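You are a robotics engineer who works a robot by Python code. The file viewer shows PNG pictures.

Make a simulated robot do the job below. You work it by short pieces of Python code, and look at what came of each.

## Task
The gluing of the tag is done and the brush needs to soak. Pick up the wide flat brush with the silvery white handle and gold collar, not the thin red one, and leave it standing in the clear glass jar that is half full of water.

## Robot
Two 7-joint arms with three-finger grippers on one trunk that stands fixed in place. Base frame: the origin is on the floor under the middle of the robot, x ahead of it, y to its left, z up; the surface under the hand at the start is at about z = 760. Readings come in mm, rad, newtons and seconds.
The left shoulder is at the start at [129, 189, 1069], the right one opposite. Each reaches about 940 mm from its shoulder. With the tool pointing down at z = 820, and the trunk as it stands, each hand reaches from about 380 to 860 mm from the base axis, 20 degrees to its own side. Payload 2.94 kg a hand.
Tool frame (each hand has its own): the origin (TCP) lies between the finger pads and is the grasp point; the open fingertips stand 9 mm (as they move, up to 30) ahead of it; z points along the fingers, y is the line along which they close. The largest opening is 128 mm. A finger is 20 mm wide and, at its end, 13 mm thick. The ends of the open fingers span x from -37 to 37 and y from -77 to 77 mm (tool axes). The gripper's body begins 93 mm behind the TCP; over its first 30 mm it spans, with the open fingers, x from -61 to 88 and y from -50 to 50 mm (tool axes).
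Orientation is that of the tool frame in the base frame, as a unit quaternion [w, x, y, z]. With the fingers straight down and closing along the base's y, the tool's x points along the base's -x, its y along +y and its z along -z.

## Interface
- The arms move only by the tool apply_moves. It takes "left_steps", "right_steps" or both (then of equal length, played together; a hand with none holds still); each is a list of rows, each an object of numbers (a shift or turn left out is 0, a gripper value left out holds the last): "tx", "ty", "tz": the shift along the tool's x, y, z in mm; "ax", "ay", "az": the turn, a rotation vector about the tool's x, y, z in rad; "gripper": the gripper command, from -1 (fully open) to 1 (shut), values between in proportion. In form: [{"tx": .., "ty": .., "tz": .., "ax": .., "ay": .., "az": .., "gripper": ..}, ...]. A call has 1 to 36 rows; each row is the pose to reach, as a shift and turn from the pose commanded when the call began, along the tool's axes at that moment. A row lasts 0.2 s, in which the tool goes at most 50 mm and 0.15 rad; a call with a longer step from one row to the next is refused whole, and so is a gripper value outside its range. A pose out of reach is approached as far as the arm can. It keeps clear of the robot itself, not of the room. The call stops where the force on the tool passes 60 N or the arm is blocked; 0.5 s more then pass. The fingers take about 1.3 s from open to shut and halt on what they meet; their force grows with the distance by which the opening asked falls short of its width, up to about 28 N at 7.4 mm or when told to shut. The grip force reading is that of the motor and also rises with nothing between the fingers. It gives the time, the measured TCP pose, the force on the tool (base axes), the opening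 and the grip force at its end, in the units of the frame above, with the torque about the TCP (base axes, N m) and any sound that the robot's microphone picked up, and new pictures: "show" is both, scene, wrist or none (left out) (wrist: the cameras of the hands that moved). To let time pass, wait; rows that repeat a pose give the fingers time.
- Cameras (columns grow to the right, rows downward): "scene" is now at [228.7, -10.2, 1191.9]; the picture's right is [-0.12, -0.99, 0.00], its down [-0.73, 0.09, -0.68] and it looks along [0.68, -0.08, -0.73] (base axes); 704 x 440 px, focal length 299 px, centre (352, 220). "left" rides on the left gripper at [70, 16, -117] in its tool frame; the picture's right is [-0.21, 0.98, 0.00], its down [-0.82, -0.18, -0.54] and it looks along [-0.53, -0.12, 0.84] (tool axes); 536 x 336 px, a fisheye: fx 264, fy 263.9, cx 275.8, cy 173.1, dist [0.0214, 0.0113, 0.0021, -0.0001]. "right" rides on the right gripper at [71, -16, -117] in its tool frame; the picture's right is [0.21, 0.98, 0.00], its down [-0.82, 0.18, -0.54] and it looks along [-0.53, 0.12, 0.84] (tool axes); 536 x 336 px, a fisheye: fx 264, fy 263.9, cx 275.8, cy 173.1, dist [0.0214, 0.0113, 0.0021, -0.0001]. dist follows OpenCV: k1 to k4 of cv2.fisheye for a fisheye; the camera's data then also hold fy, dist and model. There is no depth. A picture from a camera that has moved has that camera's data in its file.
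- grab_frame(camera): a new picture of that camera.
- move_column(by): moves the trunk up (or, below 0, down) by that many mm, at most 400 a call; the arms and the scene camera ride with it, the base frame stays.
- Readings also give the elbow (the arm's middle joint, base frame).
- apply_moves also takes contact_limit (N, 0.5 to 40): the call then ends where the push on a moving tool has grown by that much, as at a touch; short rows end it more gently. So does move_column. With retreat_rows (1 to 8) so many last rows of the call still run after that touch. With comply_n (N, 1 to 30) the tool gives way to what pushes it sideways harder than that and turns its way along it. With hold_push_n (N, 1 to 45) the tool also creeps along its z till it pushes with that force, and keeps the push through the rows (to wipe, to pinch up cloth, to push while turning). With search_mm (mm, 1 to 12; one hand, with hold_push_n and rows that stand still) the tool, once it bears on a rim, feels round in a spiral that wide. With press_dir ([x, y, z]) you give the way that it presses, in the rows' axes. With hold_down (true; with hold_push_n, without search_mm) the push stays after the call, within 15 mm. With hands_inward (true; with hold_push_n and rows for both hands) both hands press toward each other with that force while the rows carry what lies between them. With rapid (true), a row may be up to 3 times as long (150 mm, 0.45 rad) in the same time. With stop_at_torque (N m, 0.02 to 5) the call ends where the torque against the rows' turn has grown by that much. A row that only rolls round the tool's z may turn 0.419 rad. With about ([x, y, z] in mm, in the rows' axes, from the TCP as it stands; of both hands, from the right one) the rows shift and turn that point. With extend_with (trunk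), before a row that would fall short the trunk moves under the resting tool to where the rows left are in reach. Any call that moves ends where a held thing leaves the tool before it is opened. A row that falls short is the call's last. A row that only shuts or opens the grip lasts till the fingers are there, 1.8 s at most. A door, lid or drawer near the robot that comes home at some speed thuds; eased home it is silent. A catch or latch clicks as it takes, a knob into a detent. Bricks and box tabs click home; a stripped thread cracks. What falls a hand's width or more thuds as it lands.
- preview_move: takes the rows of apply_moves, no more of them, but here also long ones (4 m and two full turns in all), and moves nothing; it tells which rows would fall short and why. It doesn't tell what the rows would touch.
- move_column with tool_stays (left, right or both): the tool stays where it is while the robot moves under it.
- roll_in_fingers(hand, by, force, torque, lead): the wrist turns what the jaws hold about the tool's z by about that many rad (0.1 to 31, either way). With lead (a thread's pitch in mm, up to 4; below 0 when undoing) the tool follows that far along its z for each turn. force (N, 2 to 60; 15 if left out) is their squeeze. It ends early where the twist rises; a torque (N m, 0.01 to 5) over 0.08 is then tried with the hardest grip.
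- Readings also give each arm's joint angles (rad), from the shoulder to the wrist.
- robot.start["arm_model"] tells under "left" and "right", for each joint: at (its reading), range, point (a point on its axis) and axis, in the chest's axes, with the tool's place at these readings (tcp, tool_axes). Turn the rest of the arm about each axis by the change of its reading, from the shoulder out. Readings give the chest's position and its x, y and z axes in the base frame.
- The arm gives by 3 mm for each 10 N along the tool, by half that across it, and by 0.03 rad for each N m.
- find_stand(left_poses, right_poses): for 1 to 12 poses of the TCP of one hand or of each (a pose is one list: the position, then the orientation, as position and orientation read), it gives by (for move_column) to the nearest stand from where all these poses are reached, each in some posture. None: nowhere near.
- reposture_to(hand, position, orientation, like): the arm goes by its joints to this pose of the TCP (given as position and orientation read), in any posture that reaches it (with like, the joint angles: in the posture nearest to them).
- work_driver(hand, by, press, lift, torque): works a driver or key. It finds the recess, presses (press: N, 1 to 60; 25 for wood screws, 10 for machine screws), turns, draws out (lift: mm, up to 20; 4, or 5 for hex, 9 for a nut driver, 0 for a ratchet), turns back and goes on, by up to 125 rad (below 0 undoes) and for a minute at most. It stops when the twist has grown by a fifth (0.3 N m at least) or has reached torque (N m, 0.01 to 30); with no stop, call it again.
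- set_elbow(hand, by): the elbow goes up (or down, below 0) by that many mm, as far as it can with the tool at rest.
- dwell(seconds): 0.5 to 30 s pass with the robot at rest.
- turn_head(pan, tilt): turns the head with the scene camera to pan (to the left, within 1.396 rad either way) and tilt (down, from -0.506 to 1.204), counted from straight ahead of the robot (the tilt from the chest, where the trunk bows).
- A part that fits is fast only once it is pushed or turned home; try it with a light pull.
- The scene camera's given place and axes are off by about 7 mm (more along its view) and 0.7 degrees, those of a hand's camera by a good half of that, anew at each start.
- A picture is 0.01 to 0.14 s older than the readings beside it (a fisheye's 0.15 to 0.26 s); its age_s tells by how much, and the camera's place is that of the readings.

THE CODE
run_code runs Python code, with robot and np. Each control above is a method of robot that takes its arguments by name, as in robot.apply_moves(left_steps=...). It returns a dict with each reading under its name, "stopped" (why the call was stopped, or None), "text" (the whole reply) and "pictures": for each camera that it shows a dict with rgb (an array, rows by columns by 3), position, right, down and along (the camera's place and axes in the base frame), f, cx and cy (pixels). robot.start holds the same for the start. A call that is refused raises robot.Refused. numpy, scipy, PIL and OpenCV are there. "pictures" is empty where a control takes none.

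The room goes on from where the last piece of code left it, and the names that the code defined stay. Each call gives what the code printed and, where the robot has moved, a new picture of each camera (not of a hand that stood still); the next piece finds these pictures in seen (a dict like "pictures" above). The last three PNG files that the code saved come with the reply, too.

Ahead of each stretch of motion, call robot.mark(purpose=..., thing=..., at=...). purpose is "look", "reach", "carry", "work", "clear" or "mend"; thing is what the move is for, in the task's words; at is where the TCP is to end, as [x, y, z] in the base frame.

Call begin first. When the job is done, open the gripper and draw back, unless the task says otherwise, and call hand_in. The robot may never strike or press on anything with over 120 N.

Request:
begin()

```text
The code runs in /workdir/runs/start0.
clock: 0.0
left_position: [462.2, 314.7, 1087.6]
left_orientation: [0.0, 0.0, 1.0, 0.0]
left_wrist_force: [-1.5, -0.2, 0.0]
left_torque: [0.03, -0.01, 0.01]
left_grip_width: 128.0
left_grip_force: 0.0
left_joint angles: [2.065, 1.791, -0.784, 1.976, -1.079, 2.011, -2.292]
left_elbow: [241.9, 521.9, 1168.2]
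right_position: [621.1, -245.6, 1137.8]
right_orientation: [0.0, 0.001, 1.0, -0.001]
right_wrist_force: [-0.3, 1.1, 0.4]
right_torque: [0.02, -0.02, -0.01]
right_grip_width: 128.0
right_grip_force: 0.1
right_joint angles: [2.546, 1.33, -1.321, 1.386, -1.243, 2.011, -2.442]
right_elbow: [373.8, -417.3, 1224.9]
trunk travel left (down, up): [-268.0, 279.0]
chest position: [79.6, -0.9, 1067.9]
chest axes: [[0.808, -0.0002, -0.5891], [0.0002, 1.0, 0.0], [0.5891, -0.0001, 0.808]]
head pan, tilt: [-0.12, 0.822]
at 0 s; pictures: scene, right, left
```

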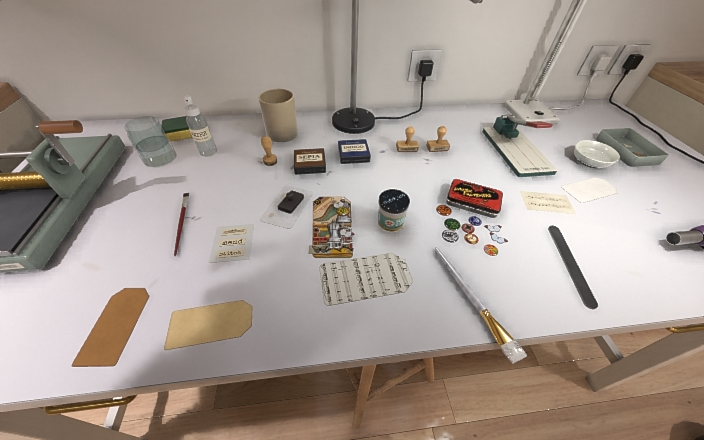

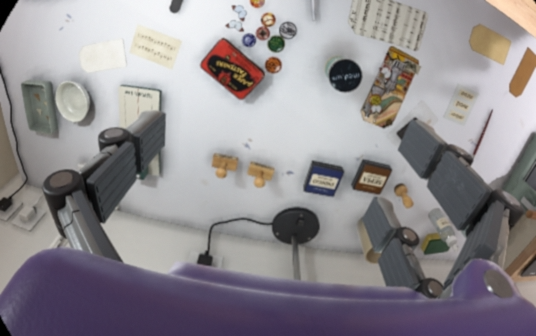

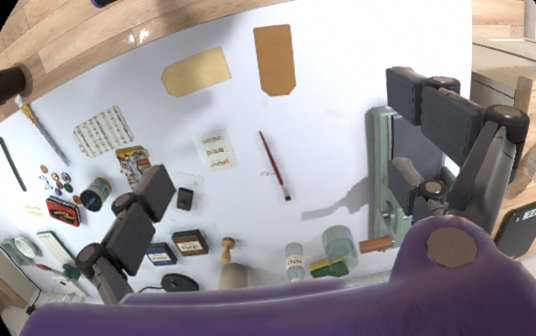

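```python
from PIL import Image
import cv2, json
print(robot.start.keys())
P=robot.start['pictures']
for k,v in P.items():
    print(k,{a:b for a,b in v.items() if a!='rgb'})
def crop(p,x0,y0,x1,y1,s,name):
    im=Image.fromarray(p['rgb']).crop((x0,y0,x1,y1)).resize((int((x1-x0)*s),int((y1-y0)*s)),Image.BICUBIC); im.save(name)
crop(P['scene'],400,220,560,380,6,'a.png')
crop(P['scene'],100,70,320,200,5,'b.png')
crop(P['left'],200,180,440,320,5,'c.png')
print(robot.start['arm_model'])
```

```text
dict_keys(['stopped', 'text', 'clock', 'left_position', 'left_orientation', 'left_wrist_force', 'left_torque', 'left_grip_width', 'left_grip_force', 'left_joint angles', 'left_elbow', 'right_position', 'right_orientation', 'right_wrist_force', 'right_torque', 'right_grip_width', 'right_grip_force', 'right_joint angles', 'right_elbow', 'trunk travel left (down, up)', 'chest position', 'chest axes', 'head pan, tilt', 'pictures', 'arm_model'])
scene {'position': array([ 228.7,  -10.2, 1191.9]), 'right': array([-0.12  , -0.9928,  0.    ]), 'down': array([-0.7267,  0.0879, -0.6814]), 'along': array([ 0.6764, -0.0818, -0.732 ]), 'f': 299.0, 'cx': 352.0, 'cy': 220.0, 'age_s': 0.045}
right {'position': array([ 549.1, -263.1, 1254.8]), 'right': array([-2.129e-01,  9.771e-01,  2.000e-04]), 'down': array([0.8217, 0.1789, 0.5411]), 'along': array([ 0.5286,  0.1153, -0.841 ]), 'f': 264.0, 'cx': 275.8, 'cy': 173.1, 'fy': 263.9, 'dist': array([ 0.0214,  0.0113,  0.0021, -0.0001]), 'model': 'fisheye', 'age_s': 0.23}
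left {'position': array([ 390.6,  331.1, 1204.1]), 'right': array([ 0.2154,  0.9765, -0.0021]), 'down': array([ 0.8218, -0.1801,  0.5406]), 'along': array([ 0.5275, -0.1182, -0.8412]), 'f': 264.0, 'cx': 275.8, 'cy': 173.1, 'fy': 263.9, 'dist': array([ 0.0214,  0.0113,  0.0021, -0.0001]), 'model': 'fisheye', 'age_s': 0.225}
{'left': {'at': [2.0649, 1.78984, -0.78278, 1.97484, -1.07931, 2.00992, -2.29127], 'range': [[-1.15192, 2.96706], [-0.40143, 2.56563], [-2.56563, 2.56563], [0.03491, 2.51327], [-2.86234, 2.86234], [-2.00713, 2.00713], [-3.00197, 3.00197]], 'point': [[20.0, 125.6, 0.0], [39.0, 189.2, 30.4], [46.8, 291.9, 66.5], [73.7, 521.1, 179.0], [104.2, 470.9, 274.3], [157.2, 315.5, 433.2], [189.6, 315.5, 388.8]], 'axis': [[0.0, -0.9553, -0.2955], [-0.4742, -0.2602, 0.8411], [-0.0712, -0.9409, -0.3312], [0.9565, 0.0298, -0.2901], [-0.232, 0.6802, -0.6954], [0.6072, 0.6598, 0.4428], [-0.5892, 0.0, 0.808]], 'slides': [False, False, False, False, False, False, False], 'tcp': [297.5, 315.5, 240.9], 'tool_axes': [[-0.808, -0.0001, -0.5892], [-0.0001, 1.0, -0.0001], [0.5892, 0.0, -0.808]]}, 'right': {'at': [2.54661, 1.32907, -1.32052, 1.38632, -1.24302, 2.00992, -2.44102], 'range': [[-1.15192, 2.96706], [-0.40143, 2.56563], [-2.56563, 2.56563], [0.03491, 2.51327], [-2.86234, 2.86234], [-2.00713, 2.00713], [-3.00197, 3.00197]], 'point': [[20.0, -125.6, 0.0], [32.1, -186.9, 37.7], [63.7, -262.5, 109.8], [145.4, -416.4, 298.4], [186.0, -379.2, 395.9], [256.6, -246.2, 567.7], [289.0, -246.2, 523.3]], 'axis': [[0.0, -0.9553, 0.2955], [0.8281, -0.1656, -0.5355], [0.289, -0.6924, 0.6611], [-0.9213, -0.0134, 0.3887], [0.3088, 0.5822, 0.7521], [-0.5204, 0.7653, -0.3787], [0.5892, 0.0009, -0.808]], 'slides': [False, False, False, False, False, False, False], 'tcp': [396.8, -246.0,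 375.4], 'tool_axes': [[-0.808, 0.0012, -0.5892], [0.0005, 1.0, 0.0014], [0.5892, 0.0009, -0.808]]}}
at 0 s; pictures: a.png, b.png, c.png
```

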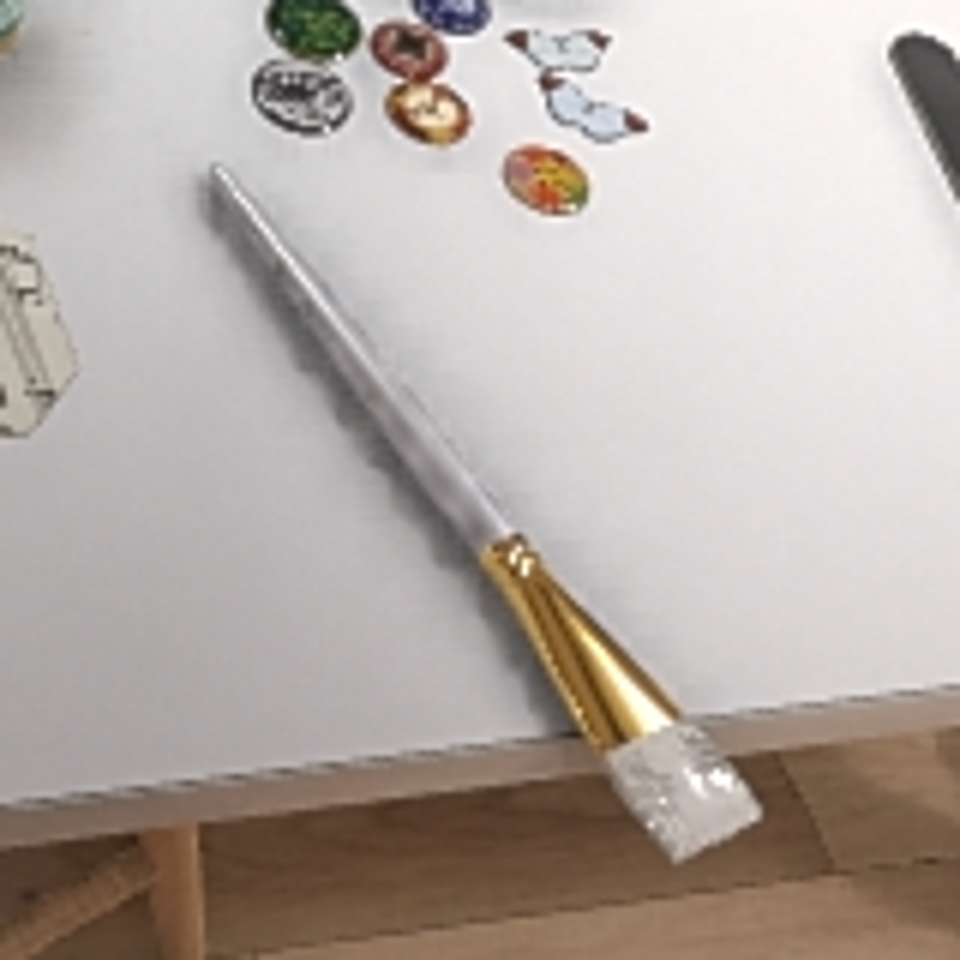

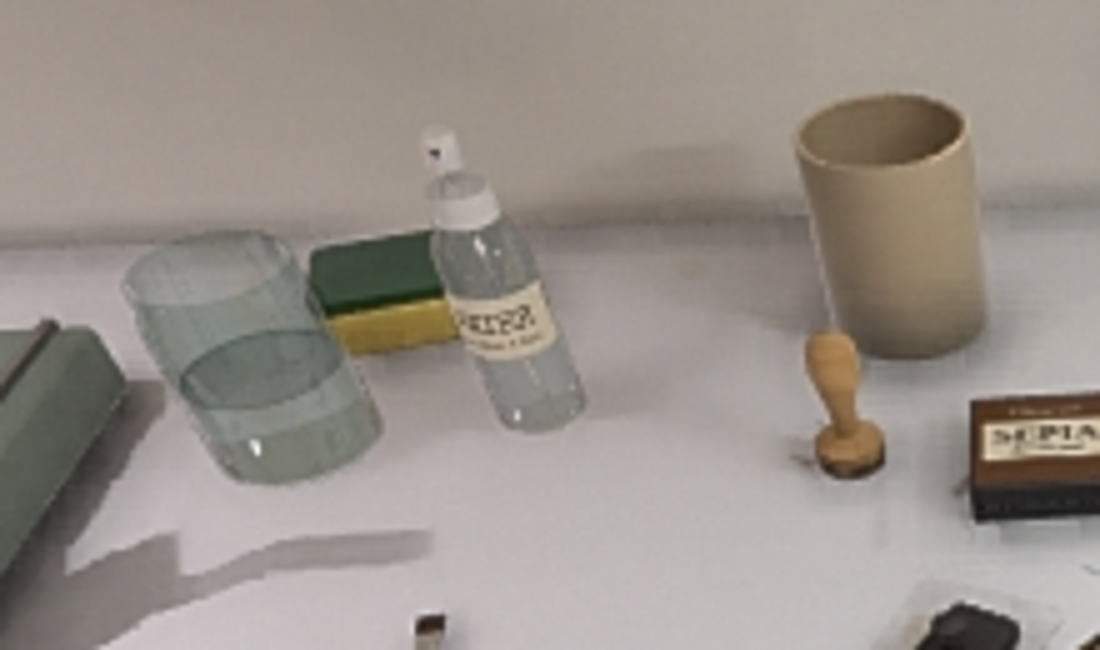

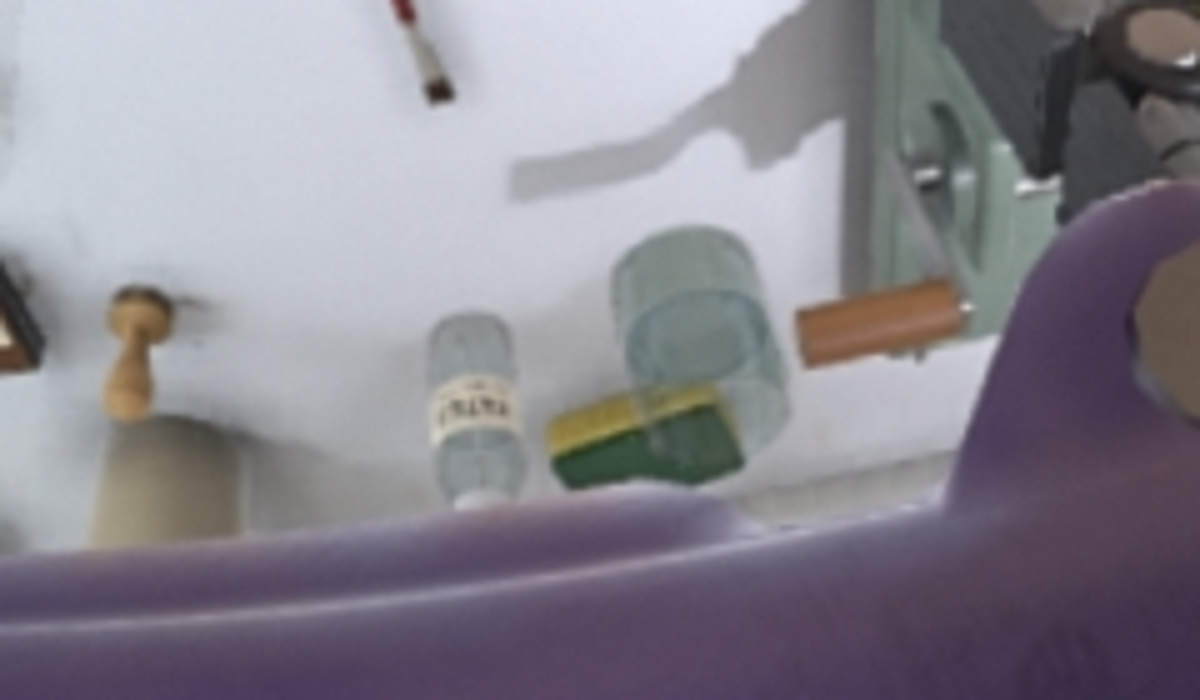

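```python
from scipy.spatial.transform import Rotation as R, Slerp
np.set_printoptions(precision=3,suppress=True,linewidth=160)
def ray(p,u,v):
    if p.get('model')=='fisheye':
        K=np.array([[p['f'],0,p['cx']],[0,p['fy'],p['cy']],[0,0,1.]])
        x=(u-p['cx'])/p['f']; y=(v-p['cy'])/p['fy']; td=np.hypot(x,y); k=p['dist']; t=td
        for _ in range(20): t=td/(1+k[0]*t**2+k[1]*t**4+k[2]*t**6+k[3]*t**8)
        s=np.sin(t)/max(td,1e-9); d=x*s*p['right']+y*s*p['down']+np.cos(t)*p['along']
    else:
        d=(u-p['cx'])/p['f']*p['right']+(v-p['cy'])/p['f']*p['down']+p['along']
    return np.array(p['position']),d/np.linalg.norm(d)
def proj(p,X):
    d=np.array(X,float)-p['position']; x,y,z=d@p['right'],d@p['down'],d@p['along']
    if p.get('model')=='fisheye':
        r=np.hypot(x,y); t=np.arctan2(r,z); k=p['dist']; td=t*(1+k[0]*t**2+k[1]*t**4+k[2]*t**6+k[3]*t**8)
        return np.stack([p['cx']+p['f']*td*x/r,p['cy']+p['fy']*td*y/r],-1)
    return np.stack([p['cx']+p['f']*x/z,p['cy']+p['f']*y/z],-1)
def onz(p,u,v,z):
    o,d=ray(p,u,v); return o+d*(z-o[2])/d[2]
def tri(*rs):
    A=np.zeros((3,3));b=np.zeros(3)
    for o,d in rs:
        M=np.eye(3)-np.outer(d,d);A+=M;b+=M@o
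    X=np.linalg.solve(A,b)
    return X,[np.linalg.norm(np.cross(X-o,d)) for o,d in rs]
S,L,Rr=P['scene'],P['left'],P['right']
print('handle end',onz(S,400+217/6,220+167/6,765),'collar',onz(S,400+503/6,220+545/6,766),'collar end',onz(S,400+643/6,220+737/6,765),'tip',onz(S,400+720/6,220+840/6,765))
print('tip corners',onz(S,400+677/6,220+862/6,765),onz(S,400+763/6,220+815/6,765))
print('red tip',tri(ray(S,186,194),ray(L,288,199)),'red end',tri(ray(S,175,256),ray(L,260,131)))
print('jar bottom',onz(S,100+300/5,70+440/5,760),onz(L,200+685/5,180+285/5,760))
print('jar top',tri(ray(S,100+208/5,70+269/5),ray(L,200+712/5,180+410/5)))
print('water',tri(ray(S,100+262/5,70+369/5),ray(L,200+697/5,180+342/5)))
print('spray',onz(S,100+540/5,70+408/5,760), 'crank',tri(ray(S,80,126),ray(L,200+800/5,180+338/5)),tri(ray(S,38,128),ray(L,200+960/5,180+306/5)))
print('wall',onz(S,150,117,760),onz(S,320,111,760),onz(S,580,100,760),'edge',onz(S,0,404,760),onz(S,350,360,760),onz(S,700,316,760))
print('lamp',onz(S,353,120,770),'lamp2',onz(S,530,112,770),'cup',onz(S,283,134,760),'glue',onz(S,392,220,760))
crop(L,0,70,120,200,8,'a.png')
crop(Rr,250,0,370,70,8,'b.png')
crop(S,0,0,704,440,2,'c.png')
```

```text
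handle end [ 537.283 -199.697  765.   ] collar [ 411.363 -233.734  766.   ] collar end [ 361.836 -246.828  765.   ] tip [ 337.842 -253.278  765.   ]
tip corners [ 334.55  -241.337  765.   ] [ 341.809 -265.749  765.   ]
red tip (array([734.151, 280.375, 768.448]), [np.float64(1.4049447595393507), np.float64(1.404944759539329)]) red end (array([572.542, 260.422, 765.729]), [np.float64(1.4452965991917803), np.float64(1.4452965991916709)])
jar bottom [889.772 382.791 760.   ] [884.665 375.892 760.   ]
jar top (array([868.585, 371.821, 856.757]), [np.float64(5.047542628851561), np.float64(5.047542628851266)])
water (array([874.74 , 373.927, 807.386]), [np.float64(1.3606753323275853), np.float64(1.3606753323276757)])
spray [903.727 271.848 760.   ] crank (array([742.566, 395.127, 925.717]), [np.float64(3.721463454076709), np.float64(3.721463454076622)]) (array([729.712, 447.671, 934.81 ]), [np.float64(2.0209614784915497), np.float64(2.0209614784913903)])
wall [1104.021  475.003  760.   ] [1080.86   -16.979  760.   ] [1054.343 -833.565  760.   ] edge [367.676 417.855 760.   ] [367.157 -24.172 760.   ] [ 366.528 -559.435  760.   ]
lamp [ 997.87  -106.043  770.   ] lamp2 [ 981.931 -622.009  770.   ] cup [964.452  88.124 760.   ] glue [ 618.322 -136.829  760.   ]
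at 0 s; pictures: a.png, b.png, c.png
```

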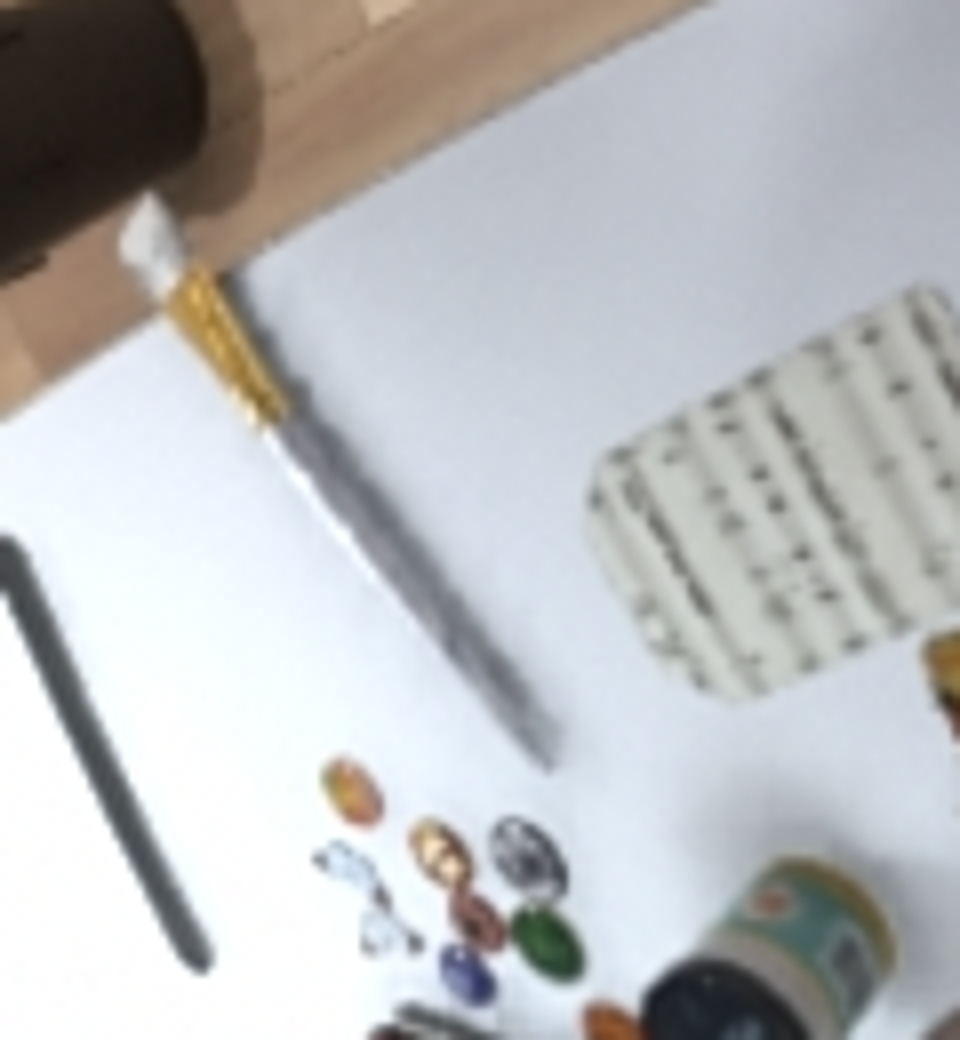

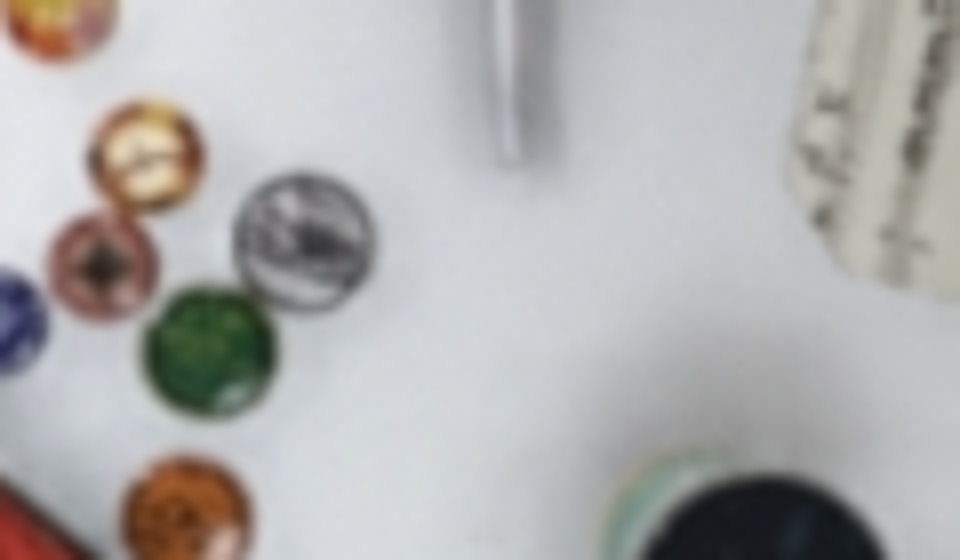

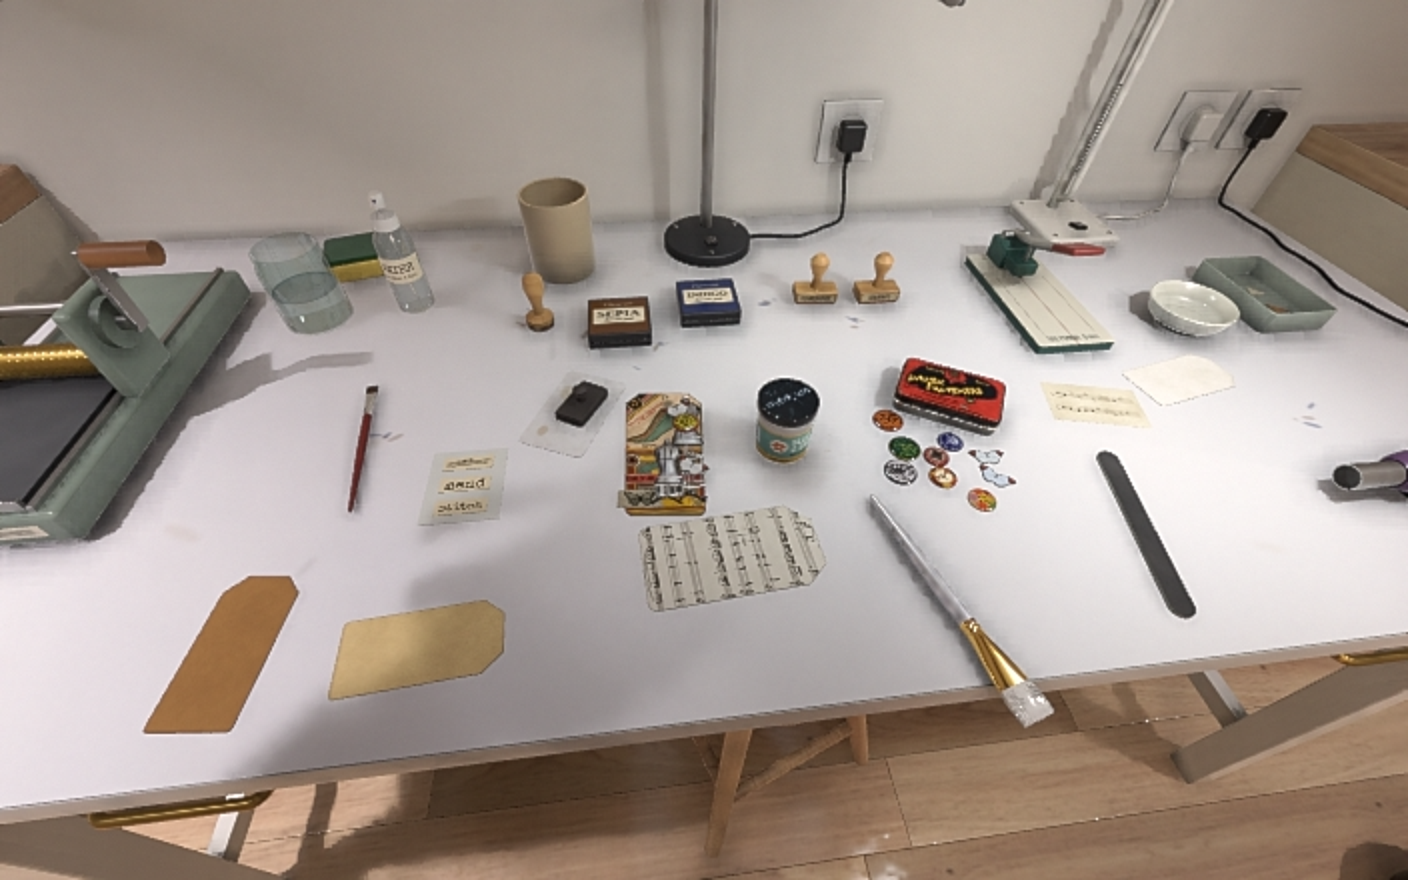

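```python
def q2R(q): return R.from_quat([q[1],q[2],q[3],q[0]])
def R2q(r):
    x,y,z,w=r.as_quat(); return [float(w),float(x),float(y),float(z)]
def ori(yaw,pitch):
    # tool z points at heading yaw, 'pitch' degrees below level; tool x on the under/back side
    y,p=np.radians(yaw),np.radians(pitch)
    z=np.array([np.cos(p)*np.cos(y),np.cos(p)*np.sin(y),-np.sin(p)]); yy=np.array([-np.sin(y),np.cos(y),0]); x=np.cross(yy,z)
    return R.from_matrix(np.stack([x,yy,z],1))
print('end',tri(ray(S,400+217/6,220+165/6),ray(L,548/8,70+768/8),ray(Rr,250+512/8,162/8)))
print('collar',tri(ray(S,400+503/6,220+545/6),ray(L,275/8,70+422/8)))
print('tip',tri(ray(S,400+720/6,220+840/6),ray(L,135/8,70+215/8)))
print('btn',tri(ray(S,400+302/6,220+97/6),ray(L,529/8,70+857/8),ray(Rr,250+304/8,242/8)))
print('btn',tri(ray(L,529/8,70+857/8),ray(Rr,250+304/8,242/8)))
g=[485,-214,790]+R2q(ori(15,90))
for pit in (10,20,28):
  for yaw in (30,38,45):
    j=[870,370,910]+R2q(ori(yaw,pit)); j2=[890,385,1030]+R2q(ori(yaw,pit))
    print(pit,yaw,'L',robot.find_stand(left_poses=[g,j,j2])['text'],'| R',robot.find_stand(right_poses=[g,j,j2])['text'])
```

```text
end (array([ 533.338, -198.439,  774.609]), [np.float64(2.8452072345255397), np.float64(2.915720467212238), np.float64(1.5776170398096763)])
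collar (array([ 406.44 , -226.598,  782.009]), [np.float64(1.9601444249766578), np.float64(1.960144424976553)])
tip (array([ 334.524, -243.875,  783.105]), [np.float64(1.4204411129849395), np.float64(1.4204411129848087)])
btn (array([ 561.369, -237.07 ,  767.859]), [np.float64(4.047830226702788), np.float64(3.434704503808066), np.float64(1.7481641410983537)])
btn (array([ 561.855, -238.481,  770.619]), [np.float64(1.278388663812913), np.float64(1.2783886638126578)])
10 30 L by: 0.0 | R by: None
10 38 L by: 0.0 | R by: None
10 45 L by: 0.0 | R by: None
20 30 L by: 0.0 | R by: None
20 38 L by: 0.0 | R by: None
20 45 L by: 0.0 | R by: None
28 30 L by: 0.0 | R by: None
28 38 L by: 0.0 | R by: None
28 45 L by: 0.0 | R by: None
at 0 s; pictures: scene
```

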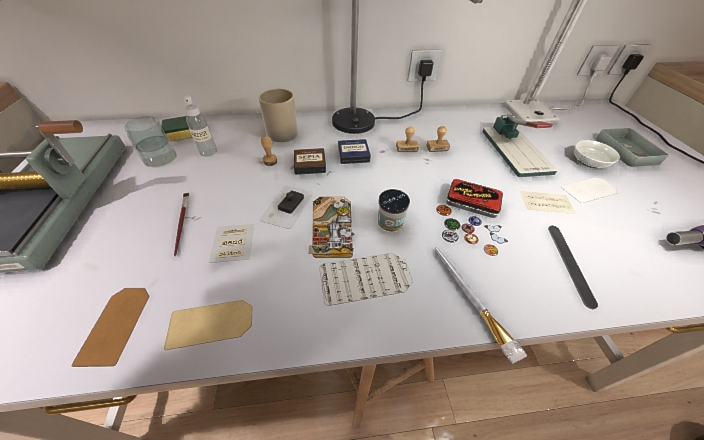

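```python
cur_p=np.array(robot.start['left_position'],float); cur_R=q2R(robot.start['left_orientation'])
def rows_from(poses,p0=None,R0=None):
    p0=cur_p if p0 is None else p0; R0=cur_R if R0 is None else R0
    out=[]
    for ps in poses:
        p,r=ps[0],ps[1]
        t=R0.inv().apply(np.array(p,float)-p0); a=(R0.inv()*r).as_rotvec()
        d=dict(tx=t[0],ty=t[1],tz=t[2],ax=a[0],ay=a[1],az=a[2])
        if len(ps)>2 and ps[2] is not None: d['gripper']=ps[2]
        out.append({k:float(v) for k,v in d.items()})
    return out
way=[([470,50,960],ori(8,90)),([480,-212,880],ori(15,90)),([480,-212,790],ori(15,90)),([480,-212,880],ori(15,90)),([620,20,980],ori(25,60)),([800,280,1040],ori(36,28)),([900,390,1030],ori(36,22)),([900,390,910],ori(36,22)),([800,320,980],ori(36,22))]
r=robot.preview_move(left_steps=rows_from(way)); print(r)
for n in (2,3): print(robot.preview_move(left_steps=rows_from(way[:n]))['text'])
```

```text
{'stopped': None, 'text': "left hand would fall short: row 5, 6, 7 (row 5: the arm would meet the robot's body; short by 130.0 mm and 0.262 rad; another posture of the arm reaches the last pose; with extend_with the robot looks for a place from which the rows are in reach)", 'left hand would fall short': "row 5, 6, 7 (row 5: the arm would meet the robot's body; short by 130.0 mm and 0.262 rad; another posture of the arm reaches the last pose; with extend_with the robot looks for a place from which the rows are in reach)", 'pictures': {}}
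every row is in reach
every row is in reach
at 0 s; pictures: scene
```

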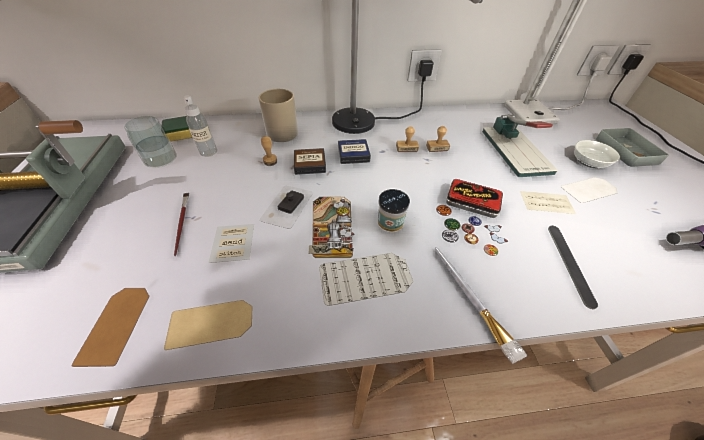

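```python
AM=robot.start['arm_model']
chest_p=np.array(robot.start['chest position']); chest_A=np.array(robot.start['chest axes']).T
def fk(hand,q):
    m=AM[hand]; pts=np.array(m['point'],float); ax=np.array(m['axis'],float); tcp=np.array(m['tcp'],float); T=np.array(m['tool_axes'],float)
    for i in range(7):
        r=R.from_rotvec(ax[i]/np.linalg.norm(ax[i])*(q[i]-m['at'][i])); o=pts[i].copy()
        if i<6:
            pts[i+1:]=o+r.apply(pts[i+1:]-o); ax[i+1:]=r.apply(ax[i+1:])
        tcp=o+r.apply(tcp-o); T=r.apply(T)
    return (chest_A@pts.T).T+chest_p, chest_A@tcp+chest_p, (chest_A@T.T)
print(fk('left',robot.start['left_joint angles'])); print(fk('right',robot.start['right_joint angles']))
for n in range(4,10): print(n,robot.preview_move(left_steps=rows_from(way[:n]))['text'])
```

```text
(array([[  95.785,  124.696, 1056.118],
       [ 129.059,  188.289, 1069.49 ],
       [ 156.527,  291.011, 1094.087],
       [ 244.325,  520.282, 1169.17 ],
       [ 325.169,  470.036, 1228.086],
       [ 461.714,  314.561, 1324.973],
       [ 461.643,  314.655, 1270.011]]), array([ 461.385,  314.967, 1086.945]), array([[-1.   ,  0.   , -0.002],
       [ 0.001,  1.   ,  0.002],
       [ 0.002,  0.002, -1.   ]]))
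(array([[  95.735, -126.504, 1056.118],
       [ 127.713, -187.812, 1079.439],
       [ 195.646, -263.503, 1119.035],
       [ 372.631, -417.638, 1223.171],
       [ 462.977, -380.592, 1277.968],
       [ 621.522, -247.862, 1375.082],
       [ 621.457, -247.896, 1320.12 ]]), array([ 621.139, -247.811, 1137.112]), array([[-1.   ,  0.002, -0.002],
       [ 0.002,  1.   ,  0.   ],
       [ 0.002,  0.   , -1.   ]]))
4 every row is in reach
5 left hand would fall short: row 5 (row 5: the arm would meet the robot's body; short by 130.0 mm and 0.262 rad; another posture of the arm reaches the last pose; with extend_with the robot looks for a place from which the rows are in reach)
6 left hand would fall short: row 5, 6 (row 5: the arm would meet the robot's body; short by 130.0 mm and 0.262 rad; another posture of the arm reaches the last pose; with extend_with the robot looks for a place from which the rows are in reach)
7 left hand would fall short: row 5, 6, 7 (row 5: the arm would meet the robot's body; short by 130.0 mm and 0.262 rad; another posture of the arm reaches the last pose; with extend_with the robot looks for a place from which the rows are in reach)
8 left hand would fall short: row 5, 6, 7 (row 5: the arm would meet the robot's body; short by 130.0 mm and 0.262 rad; another posture of the arm reaches the last pose; with extend_with the robot looks for a place from which the rows are in reach)
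9 left hand would fall short: row 5, 6, 7 (row 5: the arm would meet the robot's body; short by 130.0 mm and 0.262 rad; another posture of the arm reaches the last pose; with extend_with the robot looks for a place from which the rows are in reach)
at 0 s; pictures: scene
```

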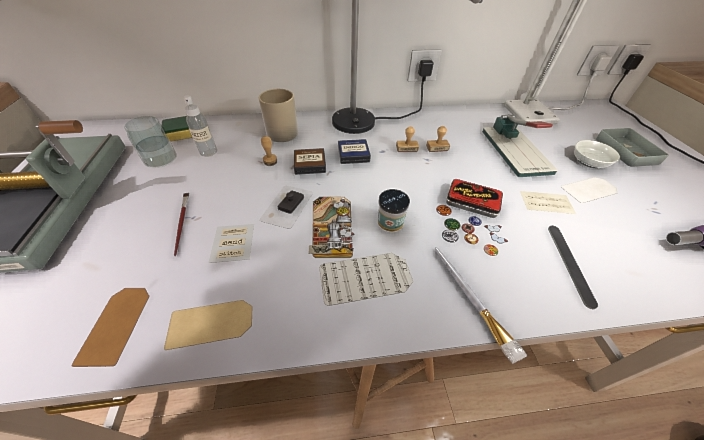

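```python
way=[([470,0,910],ori(9,90)),([478,-212,850],ori(15,90)),([478,-212,790],ori(15,90)),([478,-212,840],ori(15,90)),([490,-100,880],ori(18,85)),([560,60,950],ori(25,62)),([720,230,1030],ori(32,35)),([900,390,1030],ori(36,22)),([900,390,910],ori(36,22)),([800,320,980],ori(36,22))]
print(robot.preview_move(left_steps=rows_from(way))['text'])
robot.mark(purpose='look',thing='clear glass jar and the space above it',at=[float(v) for v in cur_p])
r=robot.turn_head(pan=0.15,tilt=0.6); print(r['text'])
S2=r['pictures']['scene']
crop(S2,0,0,704,440,2,'a.png')
```

```text
every row is in reach
clock: 1.2
left_position: [462.2, 314.8, 1087.6]
left_orientation: [0.0, 0.0, 1.0, 0.0]
left_wrist_force: [0.6, 0.9, -0.1]
left_torque: [0.03, -0.03, 0.02]
left_grip_width: 128.0
left_grip_force: 0.1
left_joint angles: [2.065, 1.791, -0.784, 1.976, -1.079, 2.011, -2.292]
left_elbow: [241.9, 521.9, 1168.2]
right_position: [621.1, -245.4, 1137.8]
right_orientation: [0.0, 0.001, 1.0, 0.0]
right_wrist_force: [-0.1, 0.9, -0.2]
right_torque: [-0.02, 0.02, 0.0]
right_grip_width: 128.0
right_grip_force: 0.2
right_joint angles: [2.546, 1.328, -1.321, 1.386, -1.243, 2.011, -2.442]
right_elbow: [373.8, -417.3, 1224.9]
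trunk travel left (down, up): [-268.0, 279.0]
chest position: [79.6, -0.9, 1067.9]
chest axes: [[0.808, 0.0, -0.5891], [0.0, 1.0, 0.0], [0.5891, 0.0, 0.808]]
head pan, tilt: [0.15, 0.602]
at 1 s; pictures: scene, a.png
```

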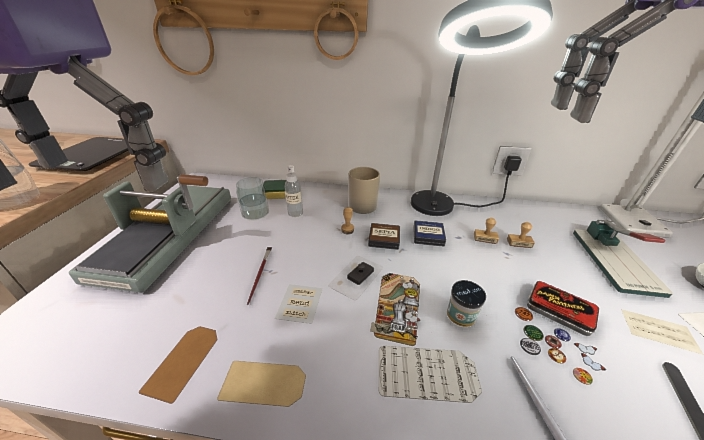

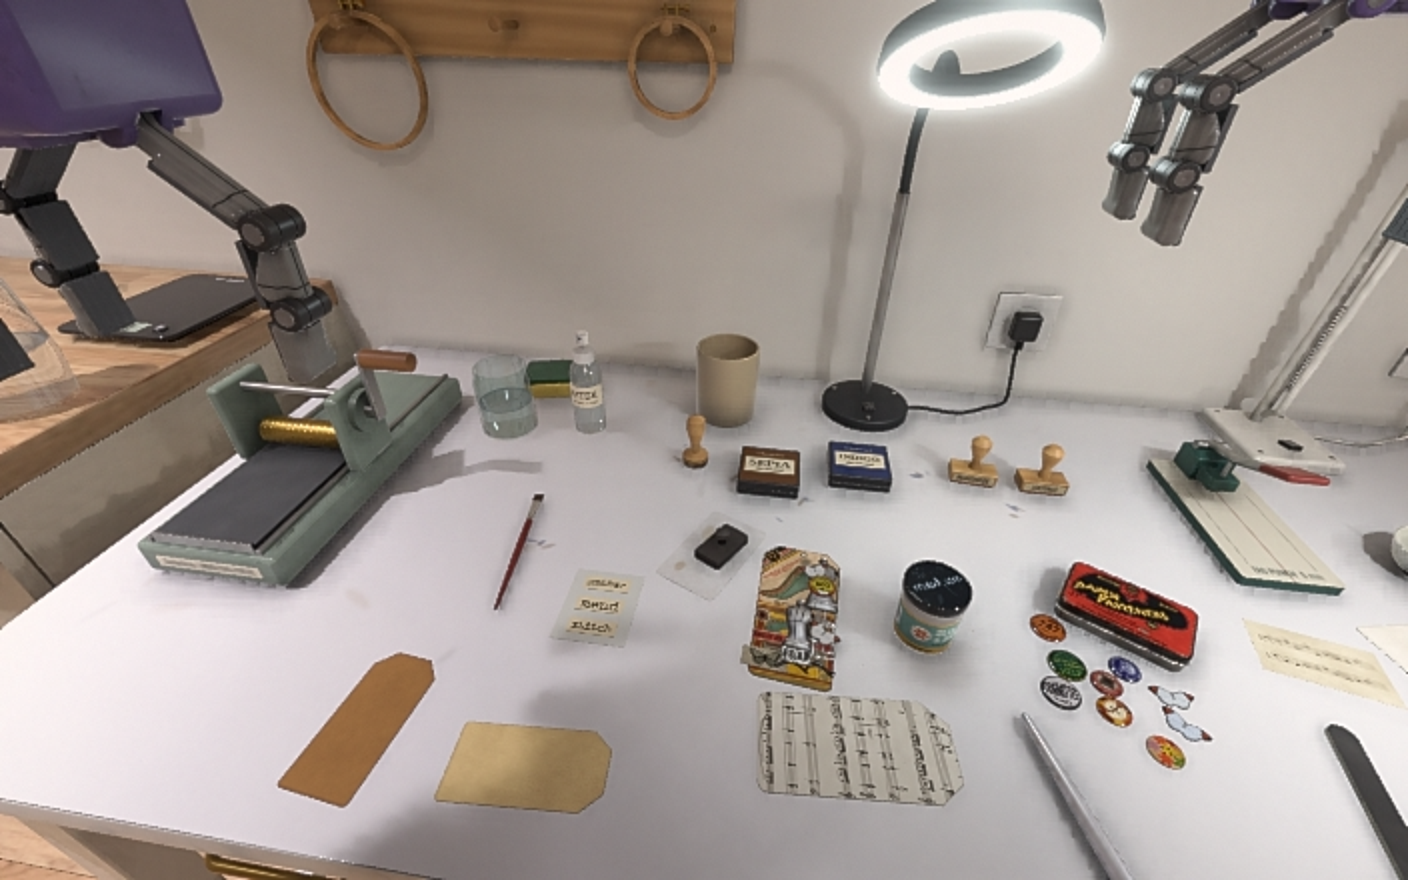

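```python
print({a:b for a,b in S2.items() if a!='rgb'})
def avg(cam,n=6):
    ps=[robot.grab_frame(camera=cam) for _ in range(n)]
    ps=[p['pictures'][cam] for p in ps]
    o=dict(ps[-1]); o['rgb']=np.mean([p['rgb'].astype(float) for p in ps],0).round().astype(np.uint8); return o
S2=avg('scene'); L0=avg('left')
crop(S2,0,110,160,240,6,'a.png')
crop(S2,220,155,320,230,12,'b.png')
crop(L0,300,210,390,290,12,'c.png')
```

```text
{'position': array([ 238.2,   14.2, 1211.7]), 'right': array([ 0.149, -0.989,  0.   ]), 'down': array([-0.56 , -0.084, -0.824]), 'along': array([ 0.815,  0.123, -0.566]), 'f': 299.0, 'cx': 352.0, 'cy': 220.0, 'age_s': 0.027}
at 1 s; pictures: a.png, b.png, c.png
```

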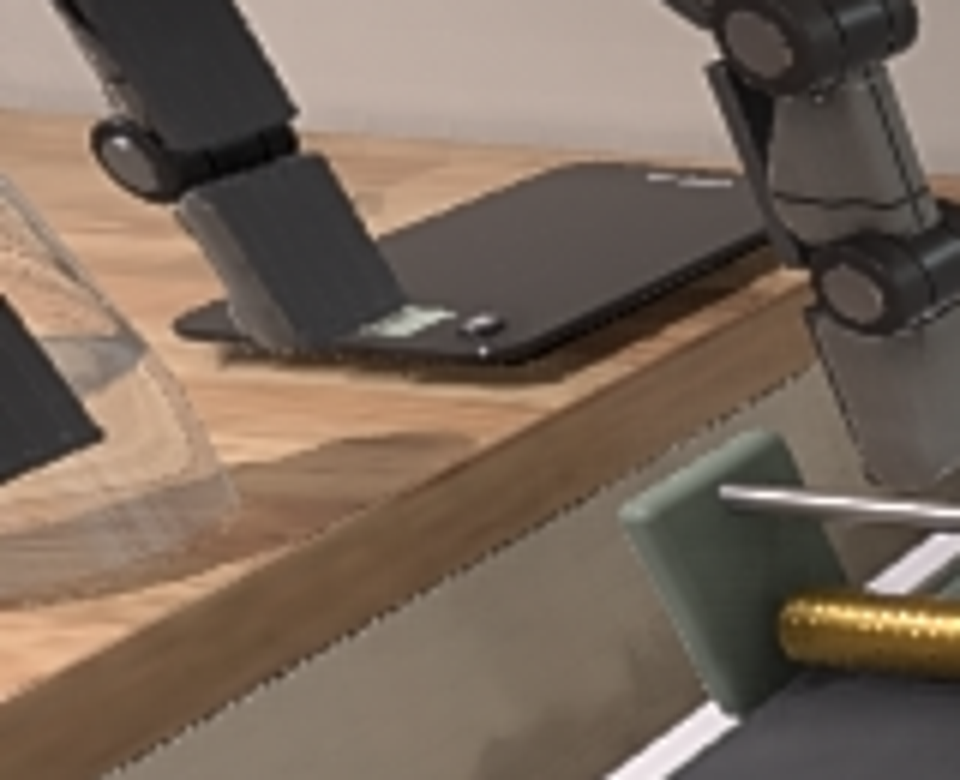

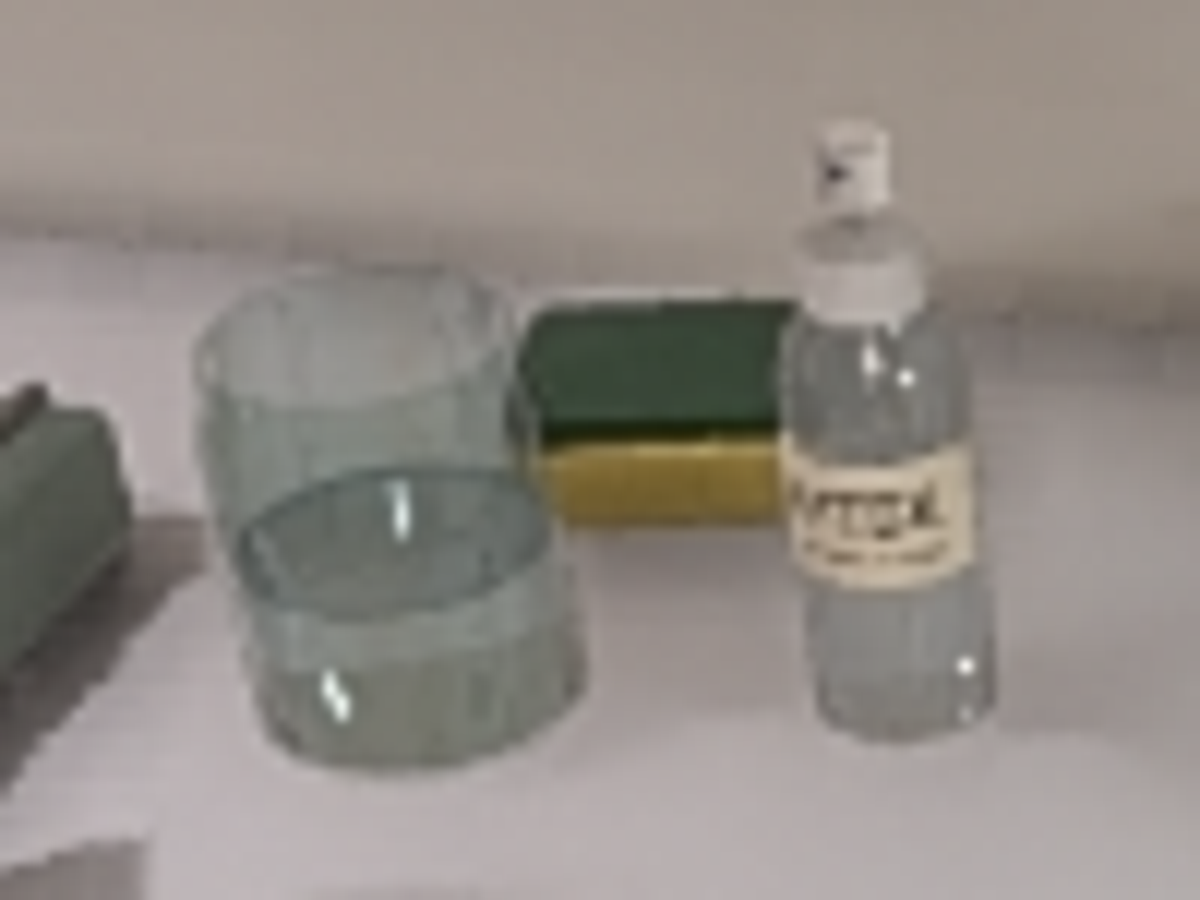

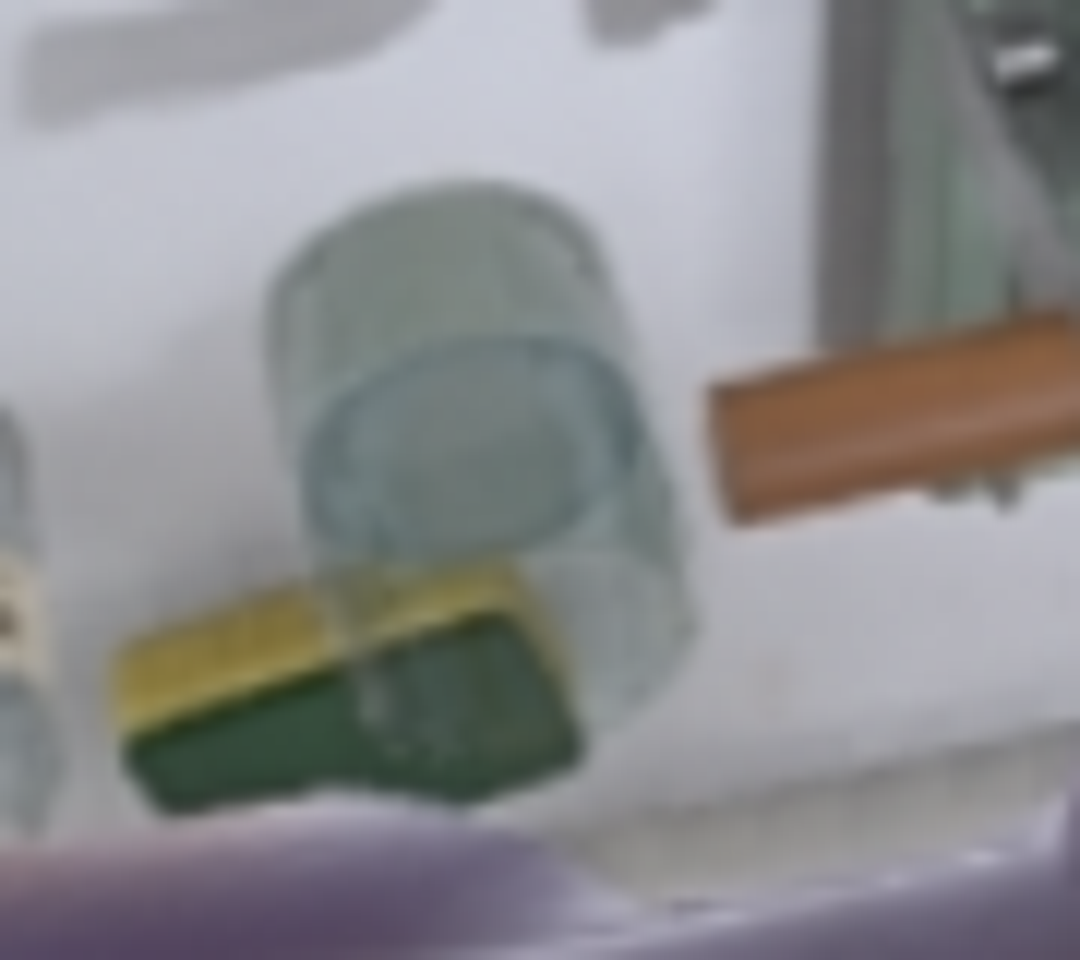

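```python
from scipy.interpolate import CubicSpline, PchipInterpolator
def plan(wps,vmax=40,amax=0.11,g0=None,g1=None,nmin=3):
    # wps: list of (pos, R); smooth path from the commanded pose with soft start and end
    ps=np.array([cur_p]+[np.array(w[0],float) for w in wps]); rv=np.array([[0,0,0]]+[(cur_R.inv()*w[1]).as_rotvec() for w in wps])
    seg=np.maximum(np.linalg.norm(np.diff(ps,axis=0),axis=1)/vmax,np.linalg.norm(np.diff(rv,axis=0),axis=1)/amax)
    s=np.r_[0,np.cumsum(seg)]
    f=CubicSpline(s,np.c_[ps,rv],bc_type='natural')
    n=int(min(36,max(nmin,np.ceil(s[-1])+3)))
    k=np.arange(n); w=np.minimum(1,np.minimum((k+0.7)/3,(n-k-0.3)/3)); u=np.cumsum(w)/w.sum()
    out=[]
    for ui in u:
        v=f(ui*s[-1]); g=None if g1 is None else g0+(g1-g0)*min(1,ui*1.3)
        out.append((v[:3],cur_R*R.from_rotvec(v[3:]),g))
    return out
def run(poses,show='none',**kw):
    global cur_p,cur_R,last
    r=robot.apply_moves(left_steps=rows_from(poses),show=show,**kw); last=r
    if r['stopped'] is None: cur_p,cur_R=np.array(poses[-1][0],float),poses[-1][1]
    else: cur_p,cur_R=np.array(r['left_position'],float),q2R(r['left_orientation'])
    print('\n'.join(l for l in r['text'].split('\n') if not l.startswith('right')))
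    return r
pl=plan([([470,20,915],ori(9,90)),([479,-213,845],ori(14.3,90))],g0=-1,g1=0.3)
for p in pl: print(p[0],p[2])
pv=robot.preview_move(left_steps=rows_from(pl))['text']; print(pv)
if pv.startswith('every'):
    robot.mark(purpose='reach',thing='wide flat brush',at=[479,-213,792])
    run(pl)
```

```text
[ 462.366  307.297 1082.558] -0.9743939393939394
[ 462.77   289.312 1070.327] -0.9122077922077922
[ 463.418  260.7   1051.01 ] -0.8134415584415584
[ 464.157  228.782 1029.841] -0.7037012987012986
[ 464.928  196.653 1009.156] -0.5939610389610389
[465.741 164.238 989.134] -0.4842207792207791
[466.61  131.457 969.954] -0.3744805194805194
[467.545  98.233 951.796] -0.2647402597402596
[468.557  64.489 934.838] -0.1549999999999998
[469.66   30.147 919.261] -0.04525974025974011
[470.862  -4.86  905.216] 0.06448051948051958
[472.156 -40.488 892.604] 0.1742207792207795
[473.528 -76.628 881.173] 0.28396103896103897
[ 474.96  -113.171  870.672] 0.30000000000000004
[ 476.436 -150.009  860.85 ] 0.30000000000000004
[ 477.788 -183.324  852.384] 0.30000000000000004
[ 478.646 -204.342  847.148] 0.30000000000000004
[ 479. -213.  845.] 0.30000000000000004
every row is in reach
clock: 5.2
left_position: [479.9, -211.5, 845.5]
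left_orientation: [-0.001, -0.122, 0.993, 0.0]
left_wrist_force: [0.1, -1.0, 0.0]
left_torque: [-0.01, -0.01, -0.03]
left_grip_width: 46.0
left_grip_force: 0.0
left_joint angles: [2.119, 0.363, -1.199, 1.602, -1.648, 1.696, -1.21]
left_elbow: [486.8, 124.9, 1043.5]
left joints allow a turn about the tool's z of: [1.571, -4.189]
trunk travel left (down, up): [-268.0, 279.0]
chest position: [79.5, -0.8, 1068.2]
chest axes: [[0.8082, -0.0001, -0.5889], [0.0001, 1.0, -0.0001], [0.5889, 0.0, 0.8082]]
head pan, tilt: [0.15, 0.602]
at 5 s; pictures: scene, left
```

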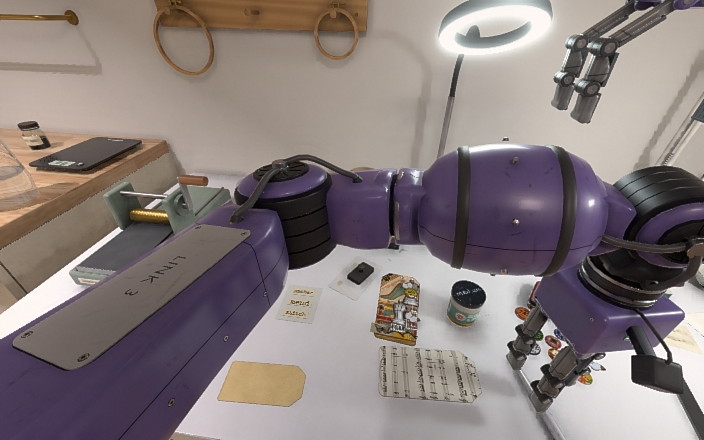

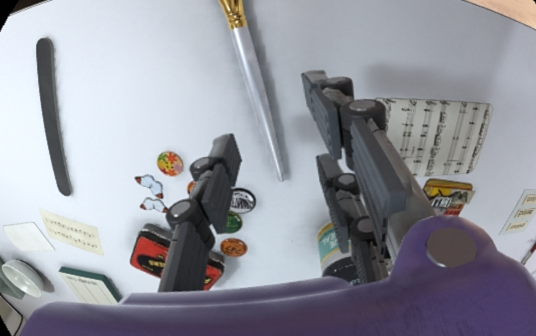

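```python
L1=avg('left'); print({a:b for a,b in L1.items() if a!='rgb'})
crop(L1,140,0,380,270,4,'a.png')
crop(L1,0,0,536,336,2.5,'b.png')
print(robot.grab_frame(camera='left')['text'])
```

```text
{'position': array([ 407. , -214. ,  963.1]), 'right': array([-0.03 ,  1.   ,  0.002]), 'down': array([0.843, 0.025, 0.537]), 'along': array([ 0.537,  0.018, -0.844]), 'f': 264.0, 'cx': 275.8, 'cy': 173.1, 'fy': 263.9, 'dist': array([ 0.021,  0.011,  0.002, -0.   ]), 'model': 'fisheye', 'age_s': 0.227}
taken
at 5 s; pictures: a.png, b.png
```

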